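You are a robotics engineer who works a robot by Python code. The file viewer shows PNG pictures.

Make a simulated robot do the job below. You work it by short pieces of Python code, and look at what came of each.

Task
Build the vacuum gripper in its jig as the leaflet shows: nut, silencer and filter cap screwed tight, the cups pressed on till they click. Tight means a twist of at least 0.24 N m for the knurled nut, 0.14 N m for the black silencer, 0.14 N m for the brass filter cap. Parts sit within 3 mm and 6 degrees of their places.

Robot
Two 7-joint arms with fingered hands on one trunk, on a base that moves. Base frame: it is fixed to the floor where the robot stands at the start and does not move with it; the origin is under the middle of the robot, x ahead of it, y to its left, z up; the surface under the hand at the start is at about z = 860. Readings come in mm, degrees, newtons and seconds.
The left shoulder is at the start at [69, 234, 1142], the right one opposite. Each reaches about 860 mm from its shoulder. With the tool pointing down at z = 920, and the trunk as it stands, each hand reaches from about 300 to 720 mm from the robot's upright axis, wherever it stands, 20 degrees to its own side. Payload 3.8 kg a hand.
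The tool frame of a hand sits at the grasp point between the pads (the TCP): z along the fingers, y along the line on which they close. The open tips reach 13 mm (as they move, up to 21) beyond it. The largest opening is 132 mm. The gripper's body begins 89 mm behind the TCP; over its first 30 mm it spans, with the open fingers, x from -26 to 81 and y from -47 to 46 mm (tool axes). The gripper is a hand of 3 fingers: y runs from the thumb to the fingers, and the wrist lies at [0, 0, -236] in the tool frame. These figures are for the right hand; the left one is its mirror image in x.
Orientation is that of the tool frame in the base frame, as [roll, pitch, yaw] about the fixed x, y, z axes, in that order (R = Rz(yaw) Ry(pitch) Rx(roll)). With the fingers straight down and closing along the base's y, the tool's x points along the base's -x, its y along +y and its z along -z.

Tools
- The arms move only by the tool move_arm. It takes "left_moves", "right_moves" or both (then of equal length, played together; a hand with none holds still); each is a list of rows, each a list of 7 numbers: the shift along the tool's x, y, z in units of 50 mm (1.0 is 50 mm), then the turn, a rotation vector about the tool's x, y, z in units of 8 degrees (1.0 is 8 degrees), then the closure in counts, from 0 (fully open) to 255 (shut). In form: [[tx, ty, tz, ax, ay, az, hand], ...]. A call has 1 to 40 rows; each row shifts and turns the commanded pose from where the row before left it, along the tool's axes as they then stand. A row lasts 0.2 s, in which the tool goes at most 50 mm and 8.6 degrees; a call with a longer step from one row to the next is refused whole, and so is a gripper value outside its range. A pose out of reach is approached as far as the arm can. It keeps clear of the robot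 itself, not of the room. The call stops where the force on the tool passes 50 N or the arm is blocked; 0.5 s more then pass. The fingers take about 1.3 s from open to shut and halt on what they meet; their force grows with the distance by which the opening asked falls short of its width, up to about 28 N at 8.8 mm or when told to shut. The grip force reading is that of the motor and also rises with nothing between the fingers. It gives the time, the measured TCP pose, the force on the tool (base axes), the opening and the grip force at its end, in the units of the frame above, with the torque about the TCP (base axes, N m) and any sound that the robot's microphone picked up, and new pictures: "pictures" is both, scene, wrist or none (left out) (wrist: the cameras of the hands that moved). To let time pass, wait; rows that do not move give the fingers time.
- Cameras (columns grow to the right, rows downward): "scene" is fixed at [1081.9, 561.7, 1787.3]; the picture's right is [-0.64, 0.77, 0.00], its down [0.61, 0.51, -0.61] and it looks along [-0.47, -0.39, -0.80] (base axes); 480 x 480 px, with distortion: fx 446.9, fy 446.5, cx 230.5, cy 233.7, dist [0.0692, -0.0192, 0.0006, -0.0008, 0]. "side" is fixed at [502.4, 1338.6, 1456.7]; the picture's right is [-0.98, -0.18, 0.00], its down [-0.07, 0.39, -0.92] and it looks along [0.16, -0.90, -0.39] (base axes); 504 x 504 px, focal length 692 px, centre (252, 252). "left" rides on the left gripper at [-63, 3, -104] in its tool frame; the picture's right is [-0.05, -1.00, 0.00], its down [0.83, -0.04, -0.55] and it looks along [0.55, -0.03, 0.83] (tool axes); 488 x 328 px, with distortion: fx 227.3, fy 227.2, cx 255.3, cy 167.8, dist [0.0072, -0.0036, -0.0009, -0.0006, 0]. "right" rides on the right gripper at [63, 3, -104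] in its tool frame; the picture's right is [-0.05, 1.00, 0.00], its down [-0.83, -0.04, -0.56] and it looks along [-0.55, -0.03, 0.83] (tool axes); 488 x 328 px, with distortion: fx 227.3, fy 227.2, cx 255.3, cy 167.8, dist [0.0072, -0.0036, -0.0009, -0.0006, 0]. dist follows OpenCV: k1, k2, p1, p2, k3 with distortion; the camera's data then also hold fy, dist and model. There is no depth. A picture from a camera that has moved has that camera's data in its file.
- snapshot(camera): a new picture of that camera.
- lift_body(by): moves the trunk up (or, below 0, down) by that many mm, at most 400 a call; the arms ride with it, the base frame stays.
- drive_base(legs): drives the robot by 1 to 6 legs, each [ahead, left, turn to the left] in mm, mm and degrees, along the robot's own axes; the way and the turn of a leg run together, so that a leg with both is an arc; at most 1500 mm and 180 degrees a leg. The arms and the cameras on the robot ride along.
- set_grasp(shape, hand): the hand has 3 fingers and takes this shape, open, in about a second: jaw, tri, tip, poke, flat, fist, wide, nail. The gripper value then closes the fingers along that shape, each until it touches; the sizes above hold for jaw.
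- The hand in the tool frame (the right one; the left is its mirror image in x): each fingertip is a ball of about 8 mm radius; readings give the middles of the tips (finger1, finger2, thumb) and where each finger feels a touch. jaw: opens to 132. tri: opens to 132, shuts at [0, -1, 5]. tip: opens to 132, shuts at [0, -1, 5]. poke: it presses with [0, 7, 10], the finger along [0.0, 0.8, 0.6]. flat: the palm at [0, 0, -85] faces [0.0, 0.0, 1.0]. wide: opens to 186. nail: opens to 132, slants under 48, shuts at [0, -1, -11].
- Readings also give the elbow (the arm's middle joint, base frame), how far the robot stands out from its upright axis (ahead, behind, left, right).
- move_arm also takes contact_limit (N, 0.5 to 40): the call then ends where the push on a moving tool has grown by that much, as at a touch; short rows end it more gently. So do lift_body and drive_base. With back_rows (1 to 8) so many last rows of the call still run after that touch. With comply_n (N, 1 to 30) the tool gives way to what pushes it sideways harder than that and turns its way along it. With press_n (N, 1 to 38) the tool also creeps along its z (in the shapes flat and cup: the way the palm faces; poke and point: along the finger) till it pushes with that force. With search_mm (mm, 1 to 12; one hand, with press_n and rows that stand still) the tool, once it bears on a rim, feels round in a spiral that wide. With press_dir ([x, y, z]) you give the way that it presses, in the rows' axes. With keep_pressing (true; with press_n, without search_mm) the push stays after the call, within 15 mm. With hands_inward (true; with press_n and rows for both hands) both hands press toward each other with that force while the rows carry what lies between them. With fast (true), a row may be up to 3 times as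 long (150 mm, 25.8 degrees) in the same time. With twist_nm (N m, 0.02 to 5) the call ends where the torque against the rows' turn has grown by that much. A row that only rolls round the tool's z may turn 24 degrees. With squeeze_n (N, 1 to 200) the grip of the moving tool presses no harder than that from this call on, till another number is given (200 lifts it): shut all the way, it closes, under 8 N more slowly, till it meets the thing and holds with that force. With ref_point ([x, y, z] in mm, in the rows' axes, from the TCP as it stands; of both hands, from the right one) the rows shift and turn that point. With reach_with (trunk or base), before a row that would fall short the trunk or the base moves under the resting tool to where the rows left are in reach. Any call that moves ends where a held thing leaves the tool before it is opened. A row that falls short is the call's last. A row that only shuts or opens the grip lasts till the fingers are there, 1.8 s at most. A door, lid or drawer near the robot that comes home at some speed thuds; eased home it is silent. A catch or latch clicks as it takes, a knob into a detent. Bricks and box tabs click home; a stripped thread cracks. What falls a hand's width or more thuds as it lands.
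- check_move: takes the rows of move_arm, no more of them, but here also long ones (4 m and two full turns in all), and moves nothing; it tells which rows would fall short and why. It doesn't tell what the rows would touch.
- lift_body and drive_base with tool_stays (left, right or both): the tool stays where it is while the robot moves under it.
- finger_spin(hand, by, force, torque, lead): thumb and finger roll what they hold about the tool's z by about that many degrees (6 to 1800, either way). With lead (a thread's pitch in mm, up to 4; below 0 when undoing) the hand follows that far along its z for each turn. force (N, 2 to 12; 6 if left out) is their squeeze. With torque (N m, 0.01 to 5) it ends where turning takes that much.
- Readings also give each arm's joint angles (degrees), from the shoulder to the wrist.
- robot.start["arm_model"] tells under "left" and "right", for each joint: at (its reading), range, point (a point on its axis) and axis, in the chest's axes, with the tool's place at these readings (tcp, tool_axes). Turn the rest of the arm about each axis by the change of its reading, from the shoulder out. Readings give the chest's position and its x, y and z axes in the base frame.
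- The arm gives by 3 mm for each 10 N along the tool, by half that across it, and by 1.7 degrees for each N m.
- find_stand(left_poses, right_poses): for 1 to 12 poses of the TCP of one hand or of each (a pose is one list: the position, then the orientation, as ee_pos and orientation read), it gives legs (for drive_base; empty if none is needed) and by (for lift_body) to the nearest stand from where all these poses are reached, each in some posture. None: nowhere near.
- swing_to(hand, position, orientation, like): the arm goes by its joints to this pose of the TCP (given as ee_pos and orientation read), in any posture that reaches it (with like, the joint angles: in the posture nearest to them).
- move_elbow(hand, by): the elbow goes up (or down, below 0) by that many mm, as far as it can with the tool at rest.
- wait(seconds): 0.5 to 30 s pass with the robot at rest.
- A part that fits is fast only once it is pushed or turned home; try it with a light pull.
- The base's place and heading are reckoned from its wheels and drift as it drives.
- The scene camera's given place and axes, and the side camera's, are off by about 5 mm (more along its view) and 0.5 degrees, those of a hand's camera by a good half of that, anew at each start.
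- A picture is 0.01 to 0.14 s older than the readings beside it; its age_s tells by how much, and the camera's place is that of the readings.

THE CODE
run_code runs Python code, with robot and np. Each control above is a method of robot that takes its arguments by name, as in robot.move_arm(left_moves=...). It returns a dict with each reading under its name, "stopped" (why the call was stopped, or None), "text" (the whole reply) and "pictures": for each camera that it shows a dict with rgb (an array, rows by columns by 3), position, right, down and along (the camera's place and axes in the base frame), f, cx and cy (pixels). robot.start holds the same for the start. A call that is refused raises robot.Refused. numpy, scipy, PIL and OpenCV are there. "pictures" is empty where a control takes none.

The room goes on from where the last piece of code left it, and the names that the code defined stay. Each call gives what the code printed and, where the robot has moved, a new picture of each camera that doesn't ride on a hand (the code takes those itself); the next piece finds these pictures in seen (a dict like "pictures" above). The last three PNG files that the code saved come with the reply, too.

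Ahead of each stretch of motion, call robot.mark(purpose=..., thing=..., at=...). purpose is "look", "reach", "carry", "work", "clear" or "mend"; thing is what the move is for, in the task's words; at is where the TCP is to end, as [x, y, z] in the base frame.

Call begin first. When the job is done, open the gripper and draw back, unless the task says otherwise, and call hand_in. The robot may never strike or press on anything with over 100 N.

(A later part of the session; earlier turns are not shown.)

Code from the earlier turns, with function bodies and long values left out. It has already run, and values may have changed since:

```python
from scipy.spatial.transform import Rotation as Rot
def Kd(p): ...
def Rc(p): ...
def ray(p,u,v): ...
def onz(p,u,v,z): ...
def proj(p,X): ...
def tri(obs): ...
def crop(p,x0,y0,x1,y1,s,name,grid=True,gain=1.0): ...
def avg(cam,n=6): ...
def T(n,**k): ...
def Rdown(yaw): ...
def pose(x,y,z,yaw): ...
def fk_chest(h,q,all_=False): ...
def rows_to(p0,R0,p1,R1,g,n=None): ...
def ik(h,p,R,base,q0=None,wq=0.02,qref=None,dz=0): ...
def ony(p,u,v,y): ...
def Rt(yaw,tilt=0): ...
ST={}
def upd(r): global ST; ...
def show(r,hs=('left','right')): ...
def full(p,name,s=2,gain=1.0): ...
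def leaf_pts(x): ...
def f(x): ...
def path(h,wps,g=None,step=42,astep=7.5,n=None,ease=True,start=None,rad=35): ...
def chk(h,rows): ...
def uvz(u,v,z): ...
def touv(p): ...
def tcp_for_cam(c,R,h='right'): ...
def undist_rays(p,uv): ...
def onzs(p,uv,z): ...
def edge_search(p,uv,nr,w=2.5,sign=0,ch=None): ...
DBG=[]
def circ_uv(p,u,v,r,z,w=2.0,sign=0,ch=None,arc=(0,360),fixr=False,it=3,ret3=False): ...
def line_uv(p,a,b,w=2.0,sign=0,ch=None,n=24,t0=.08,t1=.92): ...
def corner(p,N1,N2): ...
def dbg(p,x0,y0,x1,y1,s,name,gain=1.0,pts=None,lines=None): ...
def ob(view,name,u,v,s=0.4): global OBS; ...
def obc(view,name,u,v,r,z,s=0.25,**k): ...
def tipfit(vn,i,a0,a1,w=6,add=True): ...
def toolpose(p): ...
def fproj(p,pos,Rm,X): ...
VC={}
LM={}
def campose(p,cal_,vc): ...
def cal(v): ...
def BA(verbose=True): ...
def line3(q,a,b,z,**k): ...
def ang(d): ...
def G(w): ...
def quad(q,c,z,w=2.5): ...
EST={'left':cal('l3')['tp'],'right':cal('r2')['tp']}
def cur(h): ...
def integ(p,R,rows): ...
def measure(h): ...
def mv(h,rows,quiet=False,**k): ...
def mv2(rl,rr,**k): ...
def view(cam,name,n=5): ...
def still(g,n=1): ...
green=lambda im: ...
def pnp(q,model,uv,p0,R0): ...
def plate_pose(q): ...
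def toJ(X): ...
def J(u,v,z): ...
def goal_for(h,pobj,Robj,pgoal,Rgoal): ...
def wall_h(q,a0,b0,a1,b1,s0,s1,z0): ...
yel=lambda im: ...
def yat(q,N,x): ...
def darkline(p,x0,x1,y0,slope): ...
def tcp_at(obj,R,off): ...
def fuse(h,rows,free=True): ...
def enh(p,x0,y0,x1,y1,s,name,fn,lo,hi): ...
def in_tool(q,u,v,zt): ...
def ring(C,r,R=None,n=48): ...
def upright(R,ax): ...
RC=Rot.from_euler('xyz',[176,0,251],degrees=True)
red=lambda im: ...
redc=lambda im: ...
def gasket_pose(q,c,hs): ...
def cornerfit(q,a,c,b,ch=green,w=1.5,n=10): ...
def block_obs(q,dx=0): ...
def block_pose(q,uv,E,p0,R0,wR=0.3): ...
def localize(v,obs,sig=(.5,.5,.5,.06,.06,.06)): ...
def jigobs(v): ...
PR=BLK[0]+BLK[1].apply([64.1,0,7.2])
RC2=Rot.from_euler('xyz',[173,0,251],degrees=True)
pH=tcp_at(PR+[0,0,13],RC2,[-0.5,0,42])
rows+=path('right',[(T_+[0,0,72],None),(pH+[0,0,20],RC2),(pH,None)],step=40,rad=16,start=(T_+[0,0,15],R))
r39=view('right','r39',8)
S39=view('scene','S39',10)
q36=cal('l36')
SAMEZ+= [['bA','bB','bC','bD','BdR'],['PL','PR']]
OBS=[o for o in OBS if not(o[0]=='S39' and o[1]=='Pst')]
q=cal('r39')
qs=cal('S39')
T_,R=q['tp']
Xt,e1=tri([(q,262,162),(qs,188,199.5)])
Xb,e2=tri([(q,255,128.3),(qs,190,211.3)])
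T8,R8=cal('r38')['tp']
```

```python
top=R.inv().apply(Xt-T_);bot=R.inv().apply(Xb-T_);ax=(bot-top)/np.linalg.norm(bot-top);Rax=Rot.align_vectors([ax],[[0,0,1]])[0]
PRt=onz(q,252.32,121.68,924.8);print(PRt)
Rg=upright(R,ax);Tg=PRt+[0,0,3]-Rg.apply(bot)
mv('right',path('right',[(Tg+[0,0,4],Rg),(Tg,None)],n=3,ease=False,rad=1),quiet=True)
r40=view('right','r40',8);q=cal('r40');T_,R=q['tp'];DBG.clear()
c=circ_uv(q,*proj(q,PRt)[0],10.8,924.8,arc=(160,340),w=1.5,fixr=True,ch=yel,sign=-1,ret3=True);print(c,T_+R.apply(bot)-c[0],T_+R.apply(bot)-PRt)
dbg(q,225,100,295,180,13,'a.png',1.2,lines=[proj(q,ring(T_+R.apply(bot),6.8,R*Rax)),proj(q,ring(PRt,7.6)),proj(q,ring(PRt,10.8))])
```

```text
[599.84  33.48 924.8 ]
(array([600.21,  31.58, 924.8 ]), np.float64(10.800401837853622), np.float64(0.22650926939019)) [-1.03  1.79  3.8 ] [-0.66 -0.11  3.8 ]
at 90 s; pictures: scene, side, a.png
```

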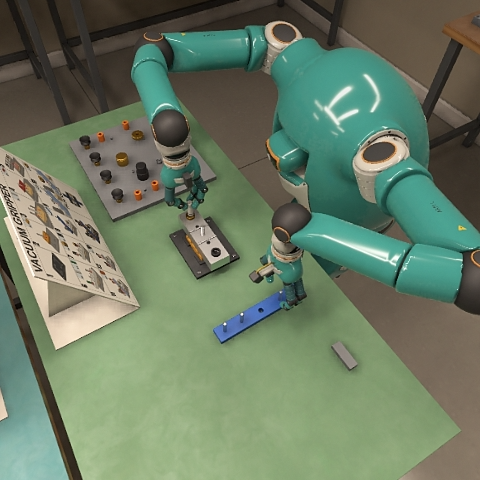

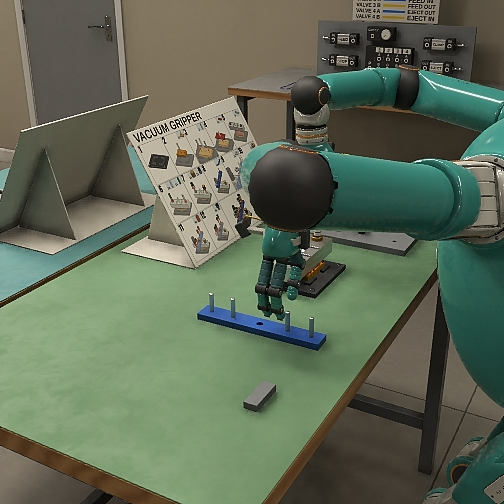

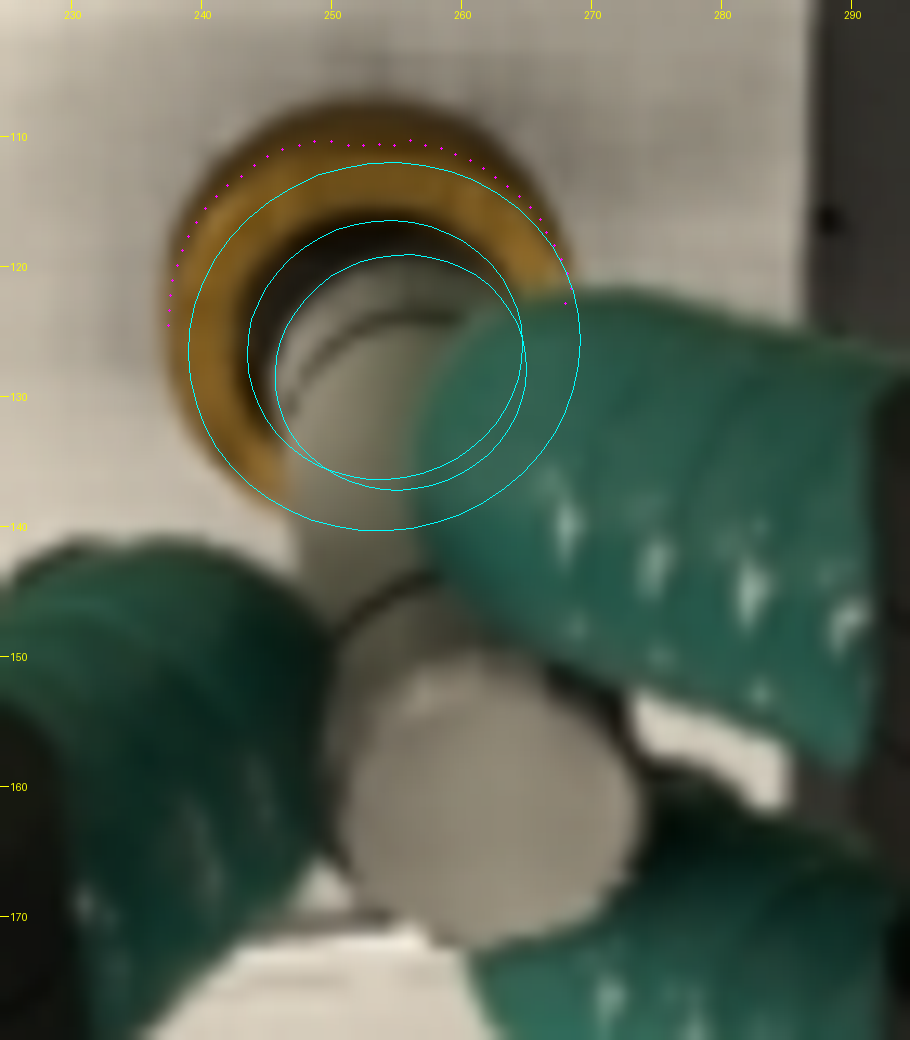

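```python
T_,R=cur('right');c=np.array([0.9,-0.3,0])
robot.mark(purpose='work',thing='white cartridge',at=(T_+c+[0,0,-31]).tolist())
rows=path('right',[(T_+c+[0,0,-1],None)],n=1)+path('right',[(T_+c+[0,0,-36],None)],step=5,ease=False,start=(T_+c+[0,0,-1],R))
mv('right',rows,contact_limit=3)
r41=view('right','r41',8);q=cal('r41');T_,R=q['tp'];print(T_+R.apply(bot)-PRt,T_+R.apply(top));crop(q,215,100,305,190,11,'b.png',gain=1.3);S41=view('scene','S41',10);crop(S41,170,190,220,235,18,'c.png')
```

```text
stopped: stopped in row 8 (right hand): the force on the tool changed by as much as was asked; the commanded pose now lies on the row's line, as far along as the tool got | clock 91.9
right pos [603.3, 31.5, 938.7] ori [175.3, -0.4, -108.9] F [0.3, -0.7, 1.3] M [-0.03, 0.02, 0.0] w 3.9 g 7.2
   tips [[11.8, 9.9, 4.7], [-11.9, 12.2, 4.2], [-0.2, -9.3, 4.7]] q [110.3, 34.2, -72.4, 95.6, 98.9, -92.9, -102.6]
   extra {'right_touch': [[6.3, 6.9, 5.0], [-7.3, 7.8, 6.6], [-1.0, -1.9, 4.9]], "right joints allow a turn about the tool's z of": [280.0, -70.0], 'stopped in row 8 (right hand)': "the force on the tool changed by as much as was asked; the commanded pose now lies on the row's line, as far along as the tool got"}
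   est [603.72  31.82 938.42] [ 175.25   -0.34 -108.83] innov [-0.75  0.36  4.  ] [-0.07  0.09  0.02] 1.0
[ -0.57  -0.11 -28.19] [599.41  33.5  941.32]
at 92 s; pictures: scene, side, b.png, c.png
```

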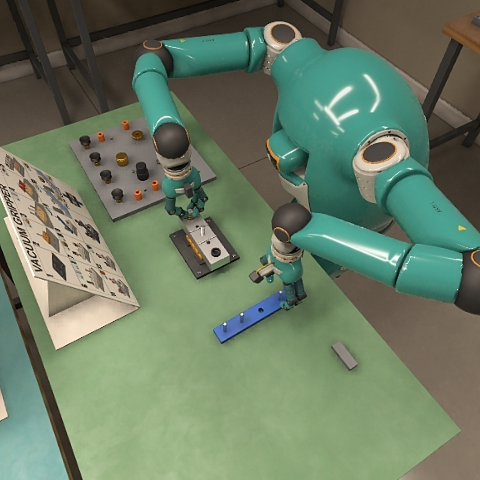

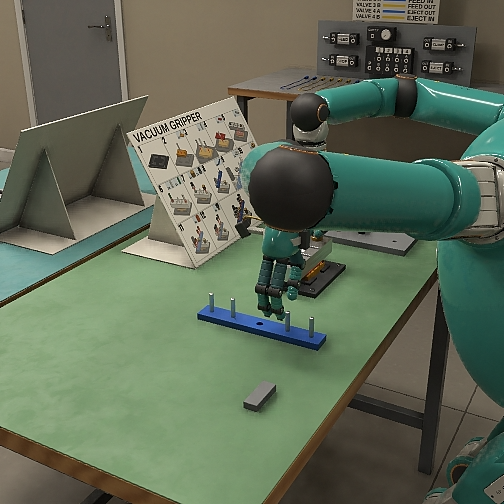

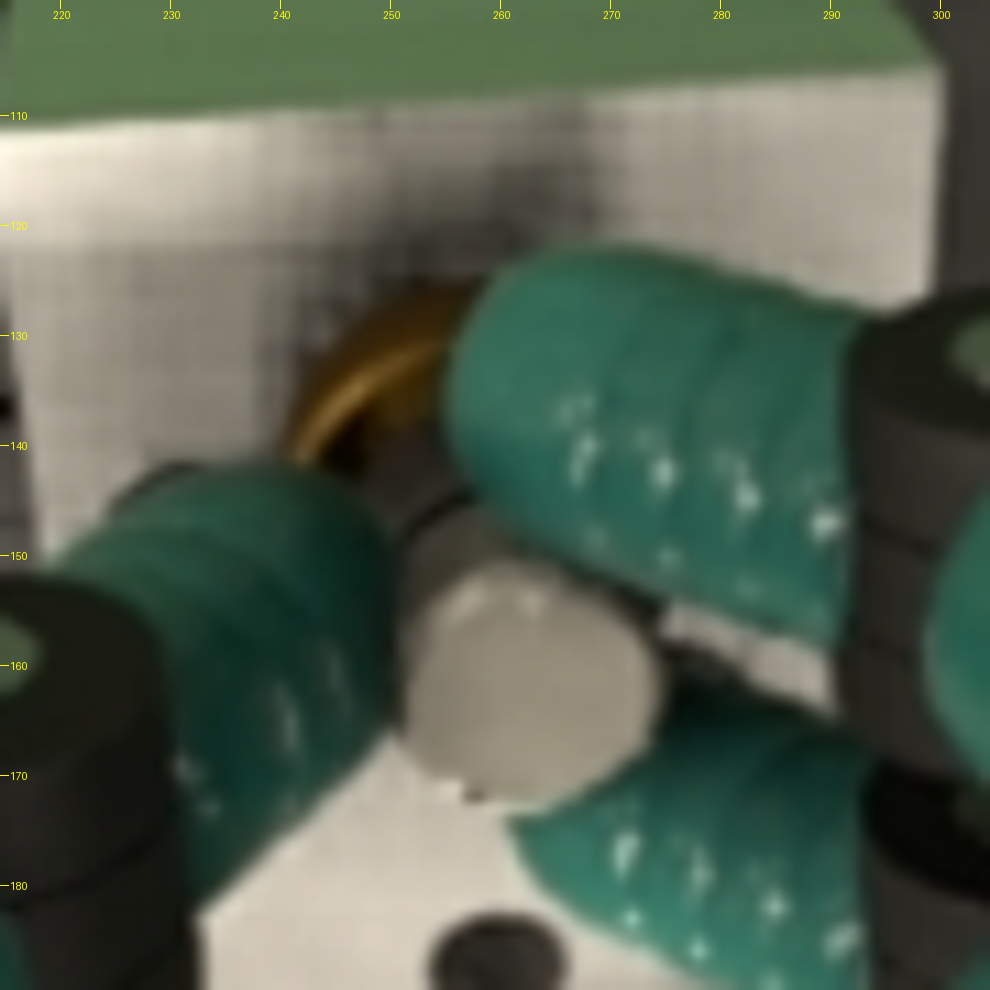

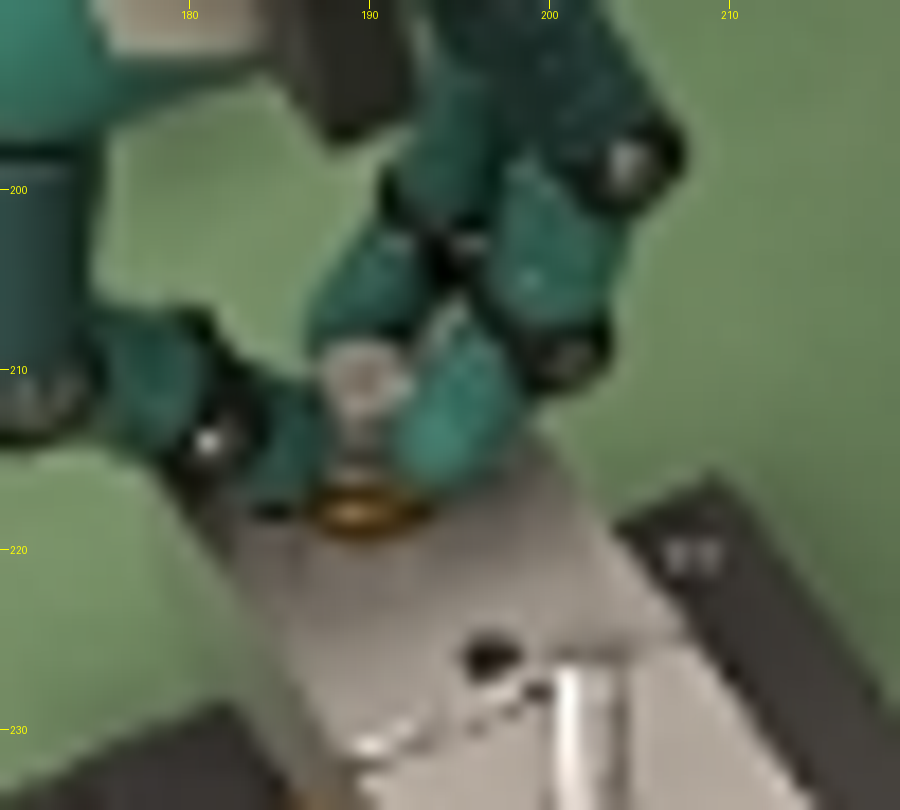

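```python
robot.mark(purpose='clear',thing='white cartridge',at=(T_+[0,0,30]).tolist())
mv('right',still(G(24),1),quiet=True)
r42=view('right','r42',6);q=cal('r42');DBG.clear();wt=circ_uv(q,261.5,160.5,6.4,941,w=3);print(wt)
dbg(q,215,100,305,190,9,'a.png',1.3,lines=[proj(q,ring(np.r_[PRt[:2],z],6.5)) for z in(941.3,937)])
T_,R=cur('right')
pR=tcp_at(LM['green'],RC,[0,3.6,-1.8]);print(pR)
robot.mark(purpose='reach',thing='green cartridge',at=pR.tolist())
rows=path('right',[(T_+[0,0,30],None),(pR+[0,0,48],RC),(pR+[0,0,16],None)],step=40,rad=14)
if chk('right',rows): mv('right',rows)
r43=view('right','r43',6);q=cal('r43');dbg(q,190,90,320,200,8,'b.png',1.3,lines=[proj(q,ring(LM['green'],6.5)),proj(q,ring(np.r_[LM['green'][:2],876.3],7.4))])
```

```text
(array([261.3 , 159.53]), np.float64(6.495688438549335), np.float64(0.28277210517102763))
[ 401.33 -212.81  908.7 ]
11 rows: every row is in reach
right fingertips at the last pose, as now bent (base frame): [[378.0, -218.0, 920.0], [386.0, -195.0, 920.0], [421.0, -220.0, 918.0]]
stopped: None | clock 96.0
right pos [401.9, -214.0, 922.0] ori [175.8, 0.1, -108.9] F [0.1, -0.5, -0.9] M [-0.02, 0.04, 0.01] w 24.3 g 0.1
   tips [[12.1, 19.7, 5.3], [-11.7, 22.0, 5.4], [-0.1, -20.2, 5.1]] q [89.4, 93.0, -64.9, 131.7, 101.4, -85.7, -127.5]
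   extra {"right joints allow a turn about the tool's z of": [300.0, -40.0]}
   est [ 402.09 -213.54  921.97] [ 175.82    0.08 -108.85] innov [ 0.77 -0.73 -2.73] [0.13 0.14 0.15] 1.0
at 96 s; pictures: scene, side, a.png, b.png
```

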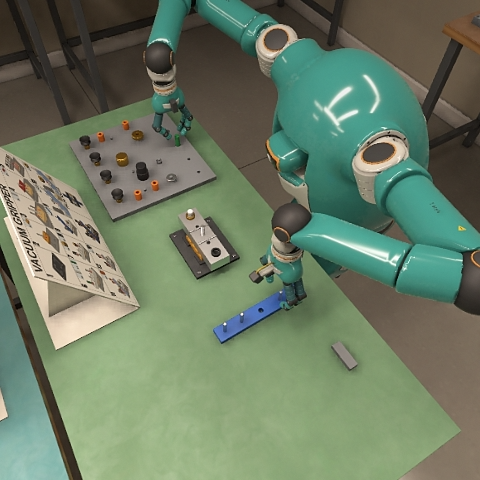

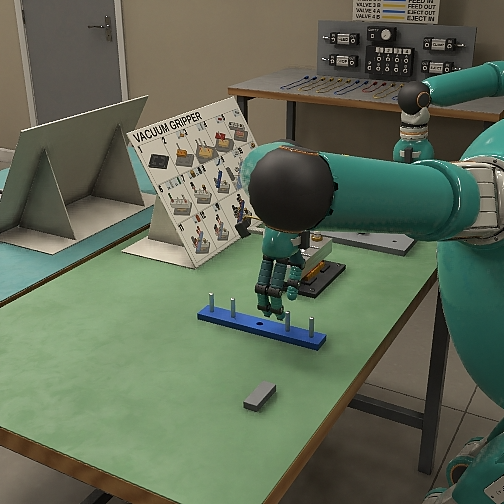

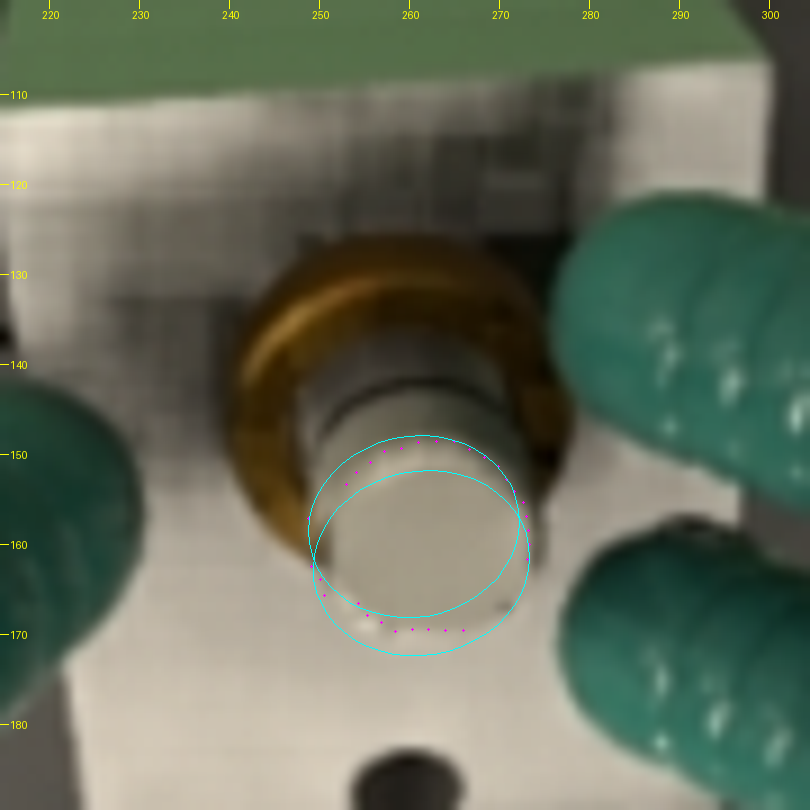

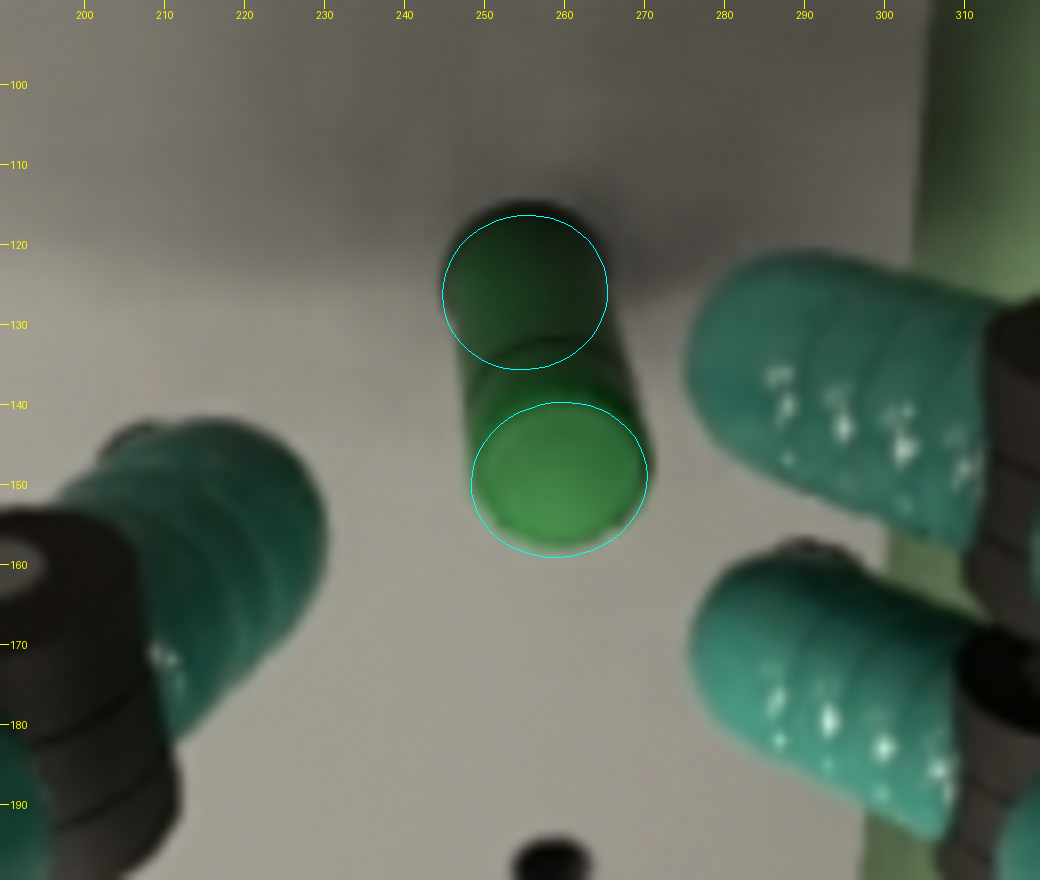

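```python
g_=onz(q,259.3,148.2,LM['green'][2]);pR=tcp_at(g_,RC,[0,3.6,-1.8]);print(g_)
mv('right',path('right',[(pR+[0,0,0.3],RC)],step=10),quiet=True)
PLt=np.array([641.6,153.6,924.8])
robot.mark(purpose='carry',thing='green cartridge',at=[645,152,938])
mv('right',still(255,2),squeeze_n=8)
r44=view('right','r44',6);crop(r44,190,90,320,200,6,'c.png',gain=1.3)
assert sum(t is not None for t in ST.get('right_touch',[]))>=2
T_,R=cur('right');RC3=Rot.from_euler('xyz',[175,0,251],degrees=True)
pH=tcp_at(PLt+[0,0,13],RC3,[-0.3,1.2,42]);print(pH)
rows=path('right',[(T_+[0,0,15],None)],n=2,ease=False)
rows+=path('right',[(T_+[0,0,60],None),(T_*.25+pH*.75+[0,0,45],RC3),(pH+[0,0,27],None),(pH,None)],step=42,rad=16,start=(T_+[0,0,15],R))
if chk('right',rows): mv('right',rows)
r45=view('right','r45',8);full(r45,'a.png',2,1.1);crop(r45,220,95,300,185,12,'b.png',gain=1.5);S45=view('scene','S45',10);crop(S45,195,215,245,270,18,'c.png')
```

```text
[ 397.75 -212.67  910.75]
stopped: None | clock 98.4
right pos [401.3, -213.9, 910.6] ori [176.3, -0.2, -109.4] F [0.2, -0.5, -0.3] M [0.01, 0.0, -0.06] w 5.4 g 4.8
   tips [[11.7, 8.6, 4.5], [-12.3, 12.5, 5.2], [0.6, -12.6, 4.1]] q [87.8, 92.8, -65.6, 132.5, 99.0, -84.2, -126.4]
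   extra {'left_mean force': [-0.06, -0.09, -0.21], 'right_mean force': [-0.13, -0.14, -0.02], 'right_touch': [[5.5, 5.0, 5.7], [-5.8, 7.8, 4.8], [-0.5, -3.3, 4.7]], "right joints allow a turn about the tool's z of": [300.0, -40.0]}
   est [ 400.44 -213.45  909.65] [ 176.16   -0.13 -109.24] innov [-0.24  0.12  0.64] [-0.13 -0.14 -0.2 ] 0.35
[646.09 151.74 979.54]
16 rows: every row is in reach
right fingertips at the last pose, as now bent (base frame): [[634.0, 143.0, 978.0], [639.0, 167.0, 978.0], [657.0, 147.0, 977.0]]
stopped: None | clock 102.1
right pos [644.6, 150.3, 980.7] ori [175.1, 0.2, -109.0] F [0.0, -1.0, 0.4] M [0.02, 0.02, 0.01] w 3.2 g 5.3
   tips [[12.8, 8.1, 5.0], [-11.6, 11.0, 5.2], [-0.1, -10.4, 4.3]] q [120.5, 14.2, -71.7, 73.3, 102.5, -94.8, -102.2]
   extra {'right_touch': [[5.6, 5.9, 5.6], [-7.0, 8.2, 5.2], [-0.8, -3.0, 4.2]], "right joints allow a turn about the tool's z of": [300.0, -70.0]}
   est [644.8  151.13 979.95] [ 175.15    0.14 -108.97] innov [-1.44 -0.67  0.46] [ 0.1  -0.2   0.03] 0.9
at 102 s; pictures: scene, side, a.png, b.png, c.png
```

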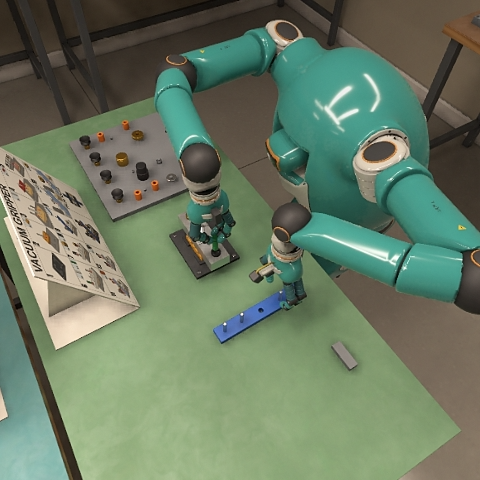

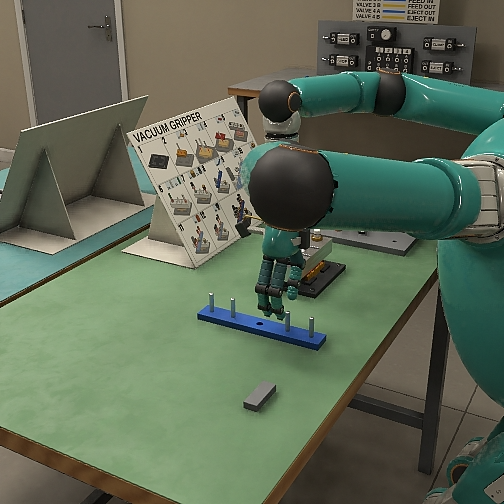

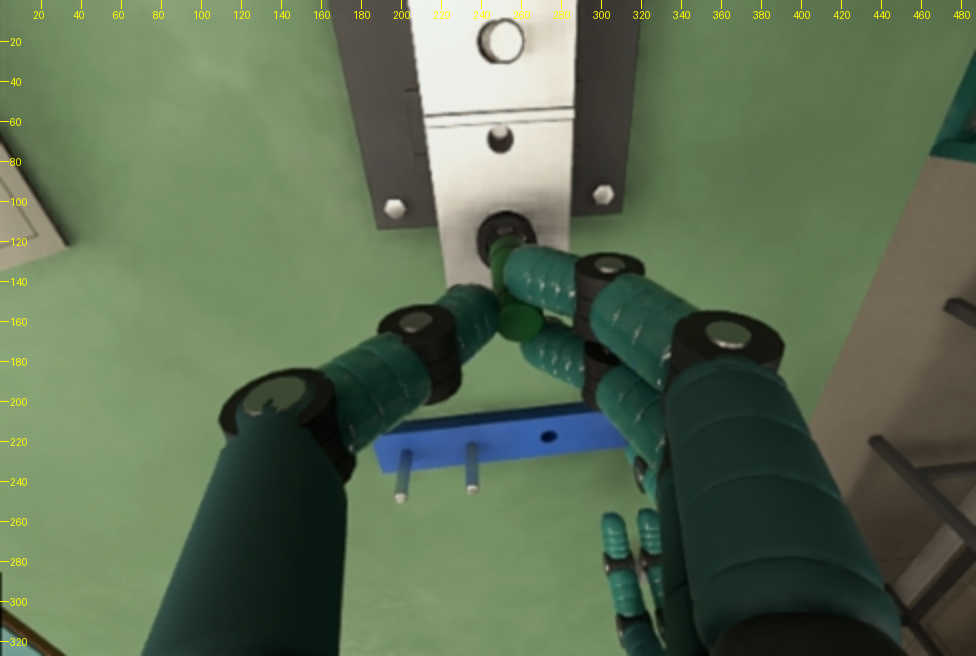

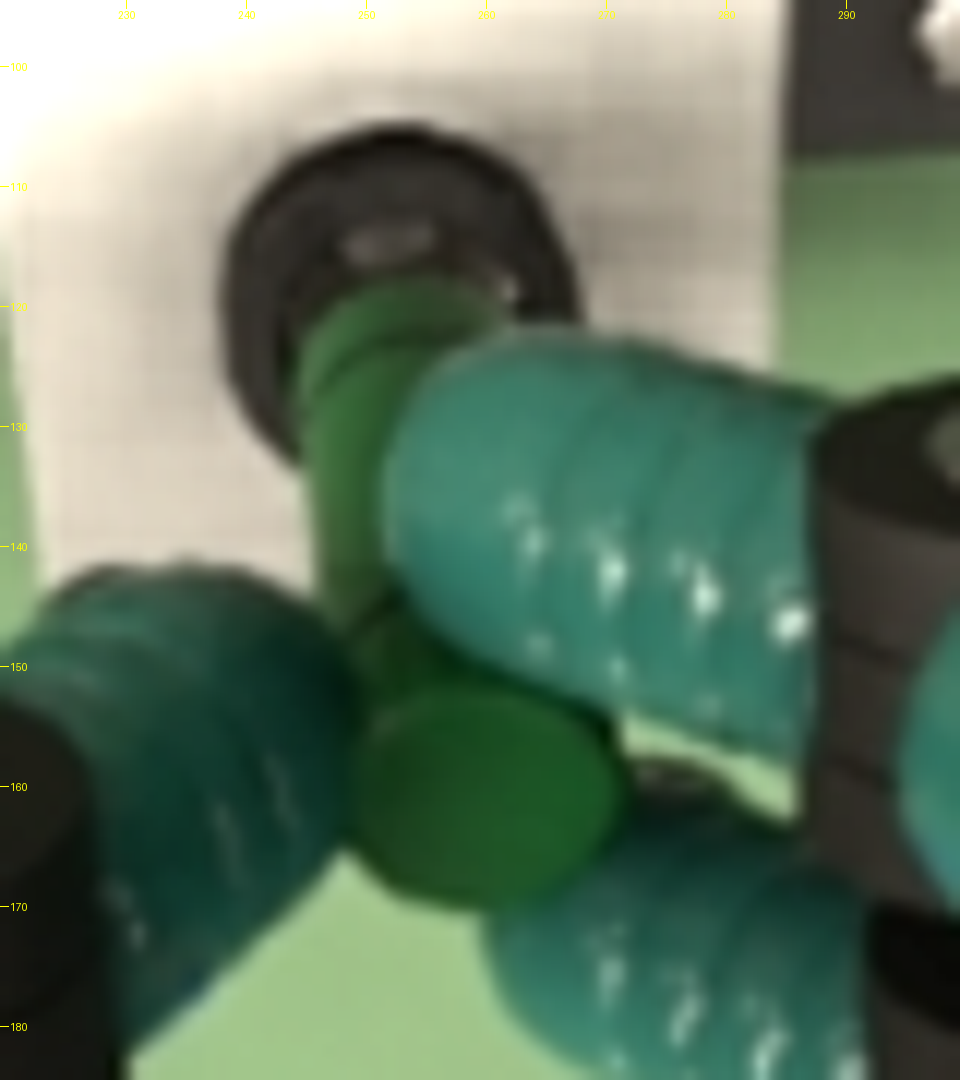

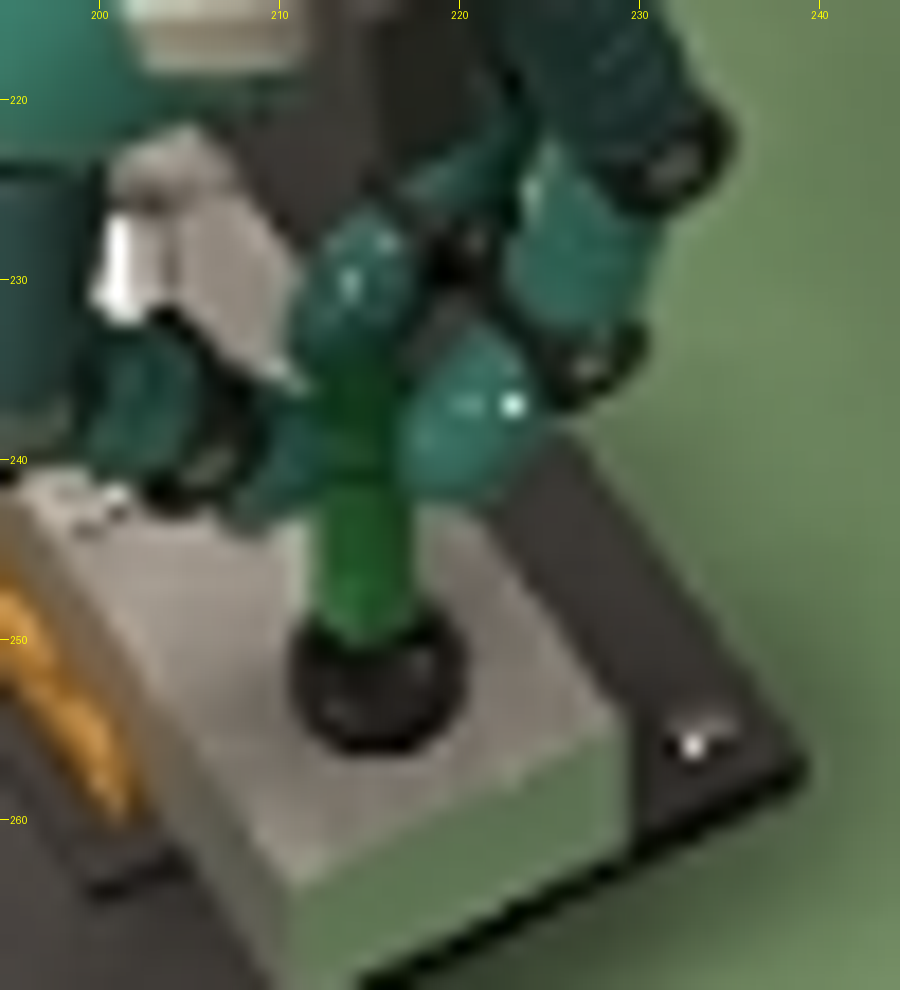

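```python
DBG.clear();q=cal('r45')
obc('r45','Pst',252.7,19.8,3.7,951.7,w=2.5);obc('r45','bh',273.5,217.3,5.4,872.4,s=.3,w=1.5)
ob('r45','jC',*cornerfit(q,(165,10),(187.5,114),(216,112.5),w=2),.3);ob('r45','jB',*cornerfit(q,(288,107.5),(310.8,106),(318.5,10),w=2),.3)
ob('S45','PL',215.5,251.2,.5)
BA(False);q=cal('r45');qs=cal('S45');EST['right']=q['tp'];T_,R=q['tp'];print(VC['r45'],LM['PL'],LM['PR'],LM['Pst'],LM['BdR'])
cb=circ_uv(q,*proj(q,np.r_[LM['PL'][:2],917.6])[0],10.9,917.6,arc=(180,325),w=2,sign=1,fixr=True,ret3=True);print(cb)
hd_=circ_uv(q,249.2,68.7,4.3,917.6,ret3=True);print(hd_,toJ(hd_[0]),toJ(cb[0]))
Xt,e1=tri([(q,259.8,160.3),(qs,214.2,235.8)]);Xb,e2=tri([(q,254,126.3),(qs,214.8,247.8)]);print(R.inv().apply(Xt-T_),e1,R.inv().apply(Xb-T_),e2,np.linalg.norm(Xt-Xb))
top=in_tool(q,259.8,160.3,-1.0);bot=in_tool(q,254,126.3,43.4);print(top,bot)
ax=(bot-top)/np.linalg.norm(bot-top);Rax=Rot.align_vectors([ax],[[0,0,1]])[0]
dbg(q,225,55,295,180,9,'a.png',1.5,lines=[proj(q,ring(T_+R.apply(bot),6.8,R*Rax)),proj(q,ring(np.r_[cb[0][:2],924.8],7.8)),proj(q,ring(np.r_[cb[0][:2],924.8],10.9))])
```

```text
r45 Pst [252.36  20.41] d [-0.34  0.61] r 3.84 e 0.08
r45 bh [273.98 217.88] d [0.48 0.58] r 5.23 e 0.02
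cost 181.6 dof 381
left [-2.5   1.07 -6.91  0.32 -0.23  0.04] +- [0.28 0.28 0.35 0.07 0.07 0.05]
right [ 1.6   0.97 -1.18 -0.03 -0.   -0.48] +- [0.25 0.25 0.36 0.06 0.06 0.05]
[ 0.22 -0.14 -0.03  0.01  0.01  0.05] [641.69 153.84 925.31] [599.85  33.16 925.33] [619.98  92.88 951.68] [611.53  66.78 918.09]
(array([641.47, 153.49, 917.6 ]), np.float64(10.900372652184826), np.float64(0.10867259838817898))
(array([629.82, 119.63, 917.6 ]), np.float64(4.532752790726728), np.float64(0.06959347760118142)) [  1.26  29.71 917.6 ] [  1.28  65.53 917.6 ]
[ 0.7   3.7  -2.15] [0.11, 0.11] [ 0.46  0.26 44.03] [0.0, 0.0] 46.302928172442115
[ 0.02  3.58 -1.  ] [ 0.73  0.28 43.4 ]
at 102 s; pictures: a.png
```

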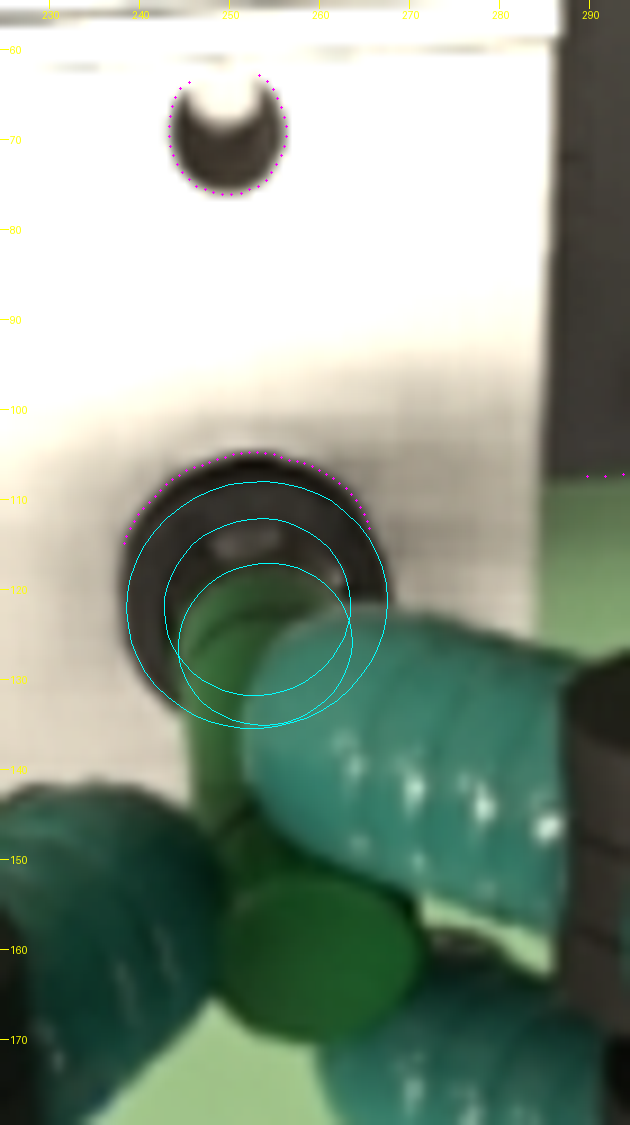

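```python
PLt=np.r_[cb[0][:2],924.8]
Rg=upright(R,ax);Tg=PLt+[0,0,3]-Rg.apply(bot)
mv('right',path('right',[(Tg+[0,0,4],Rg),(Tg,None)],n=3,ease=False,rad=1),quiet=True)
r46=view('right','r46',8);q=cal('r46');T_,R=q['tp'];DBG.clear()
cb2=circ_uv(q,*proj(q,np.r_[PLt[:2],917.6])[0],10.9,917.6,arc=(180,325),w=2.5,sign=1,fixr=True,ret3=True);err=T_+R.apply(bot)-cb2[0];print(cb2,err,T_+R.apply(bot)-PLt)
dbg(q,225,100,295,180,10,'a.png',1.5,lines=[proj(q,ring(T_+R.apply(bot),6.8,R*Rax)),proj(q,ring(np.r_[cb2[0][:2],924.8],7.8))])
```

```text
(array([641.05, 153.26, 917.6 ]), np.float64(10.900412805799276), np.float64(0.12422966500330836)) [ 0.66  0.47 10.65] [0.24 0.23 3.45]
at 103 s; pictures: scene, side, a.png
```

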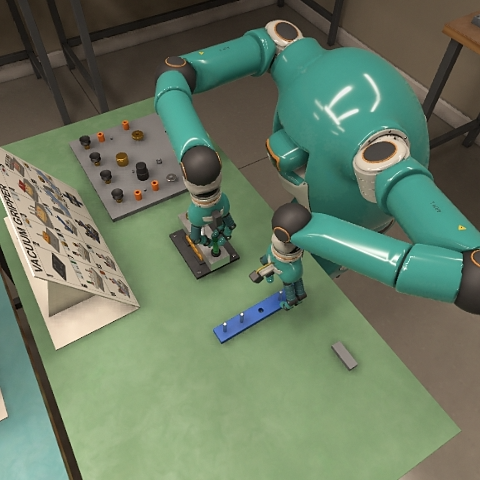

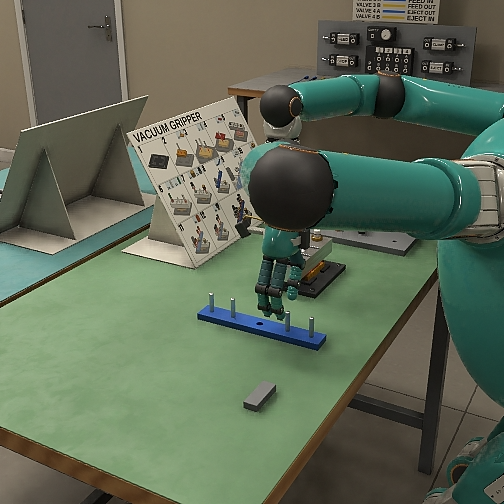

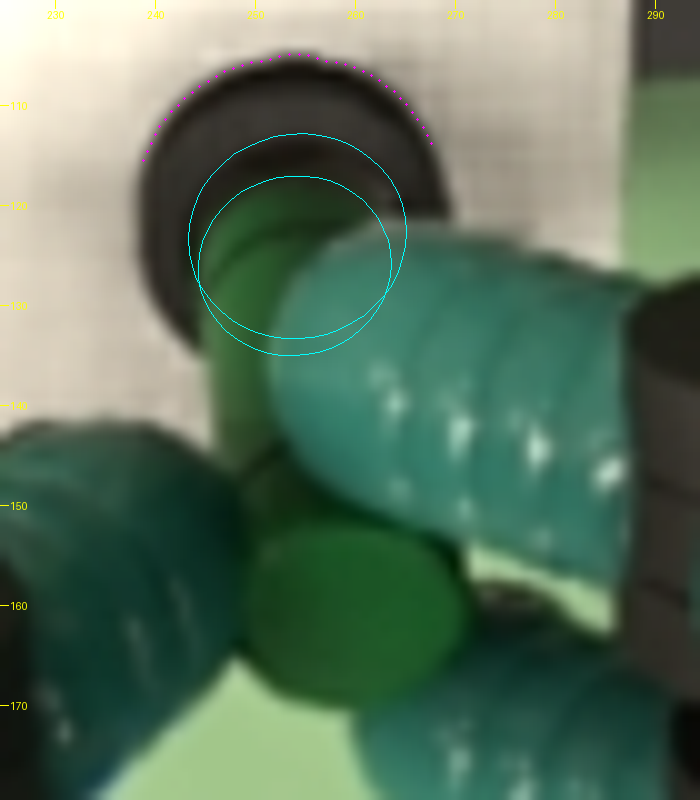

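```python
T_,R=cur('right');c=np.array([-0.45,-0.35,0])
robot.mark(purpose='work',thing='green cartridge',at=(T_+c+[0,0,-32]).tolist())
rows=path('right',[(T_+c+[0,0,-1],None)],n=1)+path('right',[(T_+c+[0,0,-34],None)],step=5,ease=False,start=(T_+c+[0,0,-1],R))
mv('right',rows,contact_limit=3)
r47=view('right','r47',6);q=cal('r47');T_,R=q['tp'];print(T_+R.apply(bot)-PLt,T_+R.apply(top));crop(q,215,100,305,190,8,'b.png',gain=1.3)
```

```text
stopped: None | clock 105.2
right pos [648.2, 150.0, 939.2] ori [175.5, 0.8, -108.9] F [-1.0, -0.7, 1.6] M [-0.03, 0.02, -0.02] w 3.5 g 6.1
   tips [[12.8, 8.1, 5.0], [-11.6, 11.0, 5.2], [-0.1, -10.4, 4.3]] q [116.3, 13.5, -73.6, 75.2, 98.7, -91.1, -101.6]
   extra {'right_touch': [[5.3, 5.6, 4.9], [-7.7, 7.4, 5.0], [-0.3, -2.9, 4.2]], "right joints allow a turn about the tool's z of": [300.0, -70.0]}
   est [646.84 151.3  938.71] [ 175.52    0.83 -108.83] innov [ 2.19 -0.98  1.19] [-0.02  0.14  0.06] 1.0
[  1.87  -1.11 -29.35] [643.52 152.39 939.98]
at 105 s; pictures: scene, side, b.png
```

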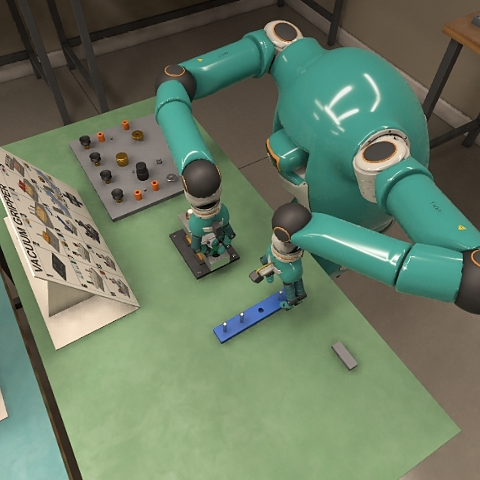

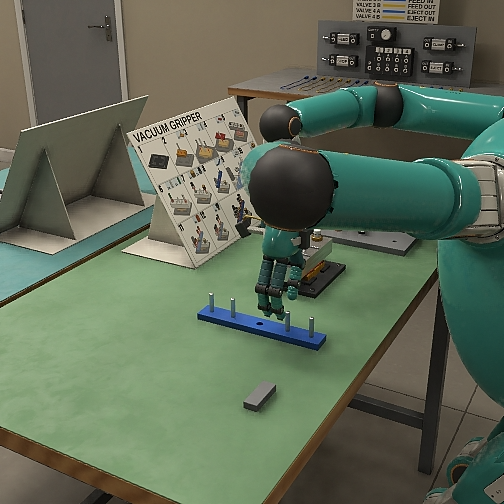

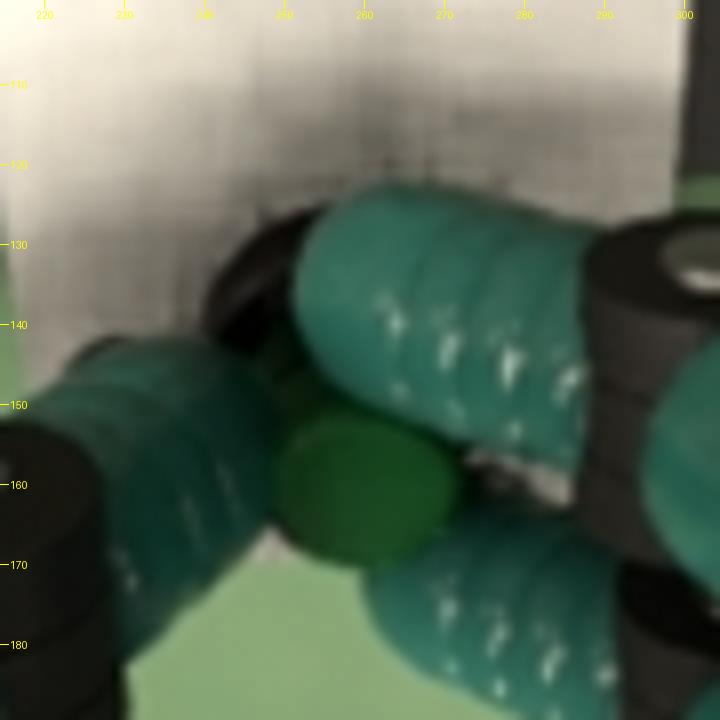

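```python
robot.mark(purpose='clear',thing='green cartridge',at=(T_+[0,0,40]).tolist())
mv('right',still(G(24),1),quiet=True)
r48=view('right','r48',6);q=cal('r48');DBG.clear()
dbg(q,215,100,305,190,8,'a.png',1.5,lines=[proj(q,ring(np.r_[PLt[:2],z],6.5)) for z in(938.5,)])
T_,R=cur('right');RK=Rdown(262)
pR=np.r_[LM['cap'][:2],897.5]
robot.mark(purpose='reach',thing='brass filter cap',at=pR.tolist())
rows=path('right',[(T_+[0,0,45],None),(np.r_[T_[:2]*.7+pR[:2]*.3,984],None),(pR+[0,0,55],RK),(pR+[0,0,24],None)],g=G(42),step=42,rad=16)
for w in rows[:2]: w[6]=G(24)
if chk('right',rows): mv('right',rows)
r49=view('right','r49',6);full(r49,'b.png',3,1.1)
```

```text
14 rows: every row is in reach
right fingertips at the last pose, as now bent (base frame): [[532.0, -283.0, 916.0], [535.0, -259.0, 917.0], [575.0, -277.0, 918.0]]
stopped: None | clock 109.7
right pos [556.0, -273.7, 923.2] ori [-179.9, 0.0, -98.4] F [-0.3, -0.3, -0.4] M [0.0, -0.01, 0.02] w 43.2 g 0.0
   tips [[11.3, 29.9, 5.5], [-12.1, 29.7, 5.7], [0.0, -30.2, 4.1]] q [95.6, 73.0, -69.2, 98.2, 94.9, -88.7, -151.4]
   extra {"right joints allow a turn about the tool's z of": [320.0, -20.0]}
   est [ 554.38 -273.    923.06] [-179.94    0.01  -98.31] innov [-1.9   2.29  1.56] [-0.   -0.06 -0.31] 1.0
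at 110 s; pictures: scene, side, a.png, b.png
```

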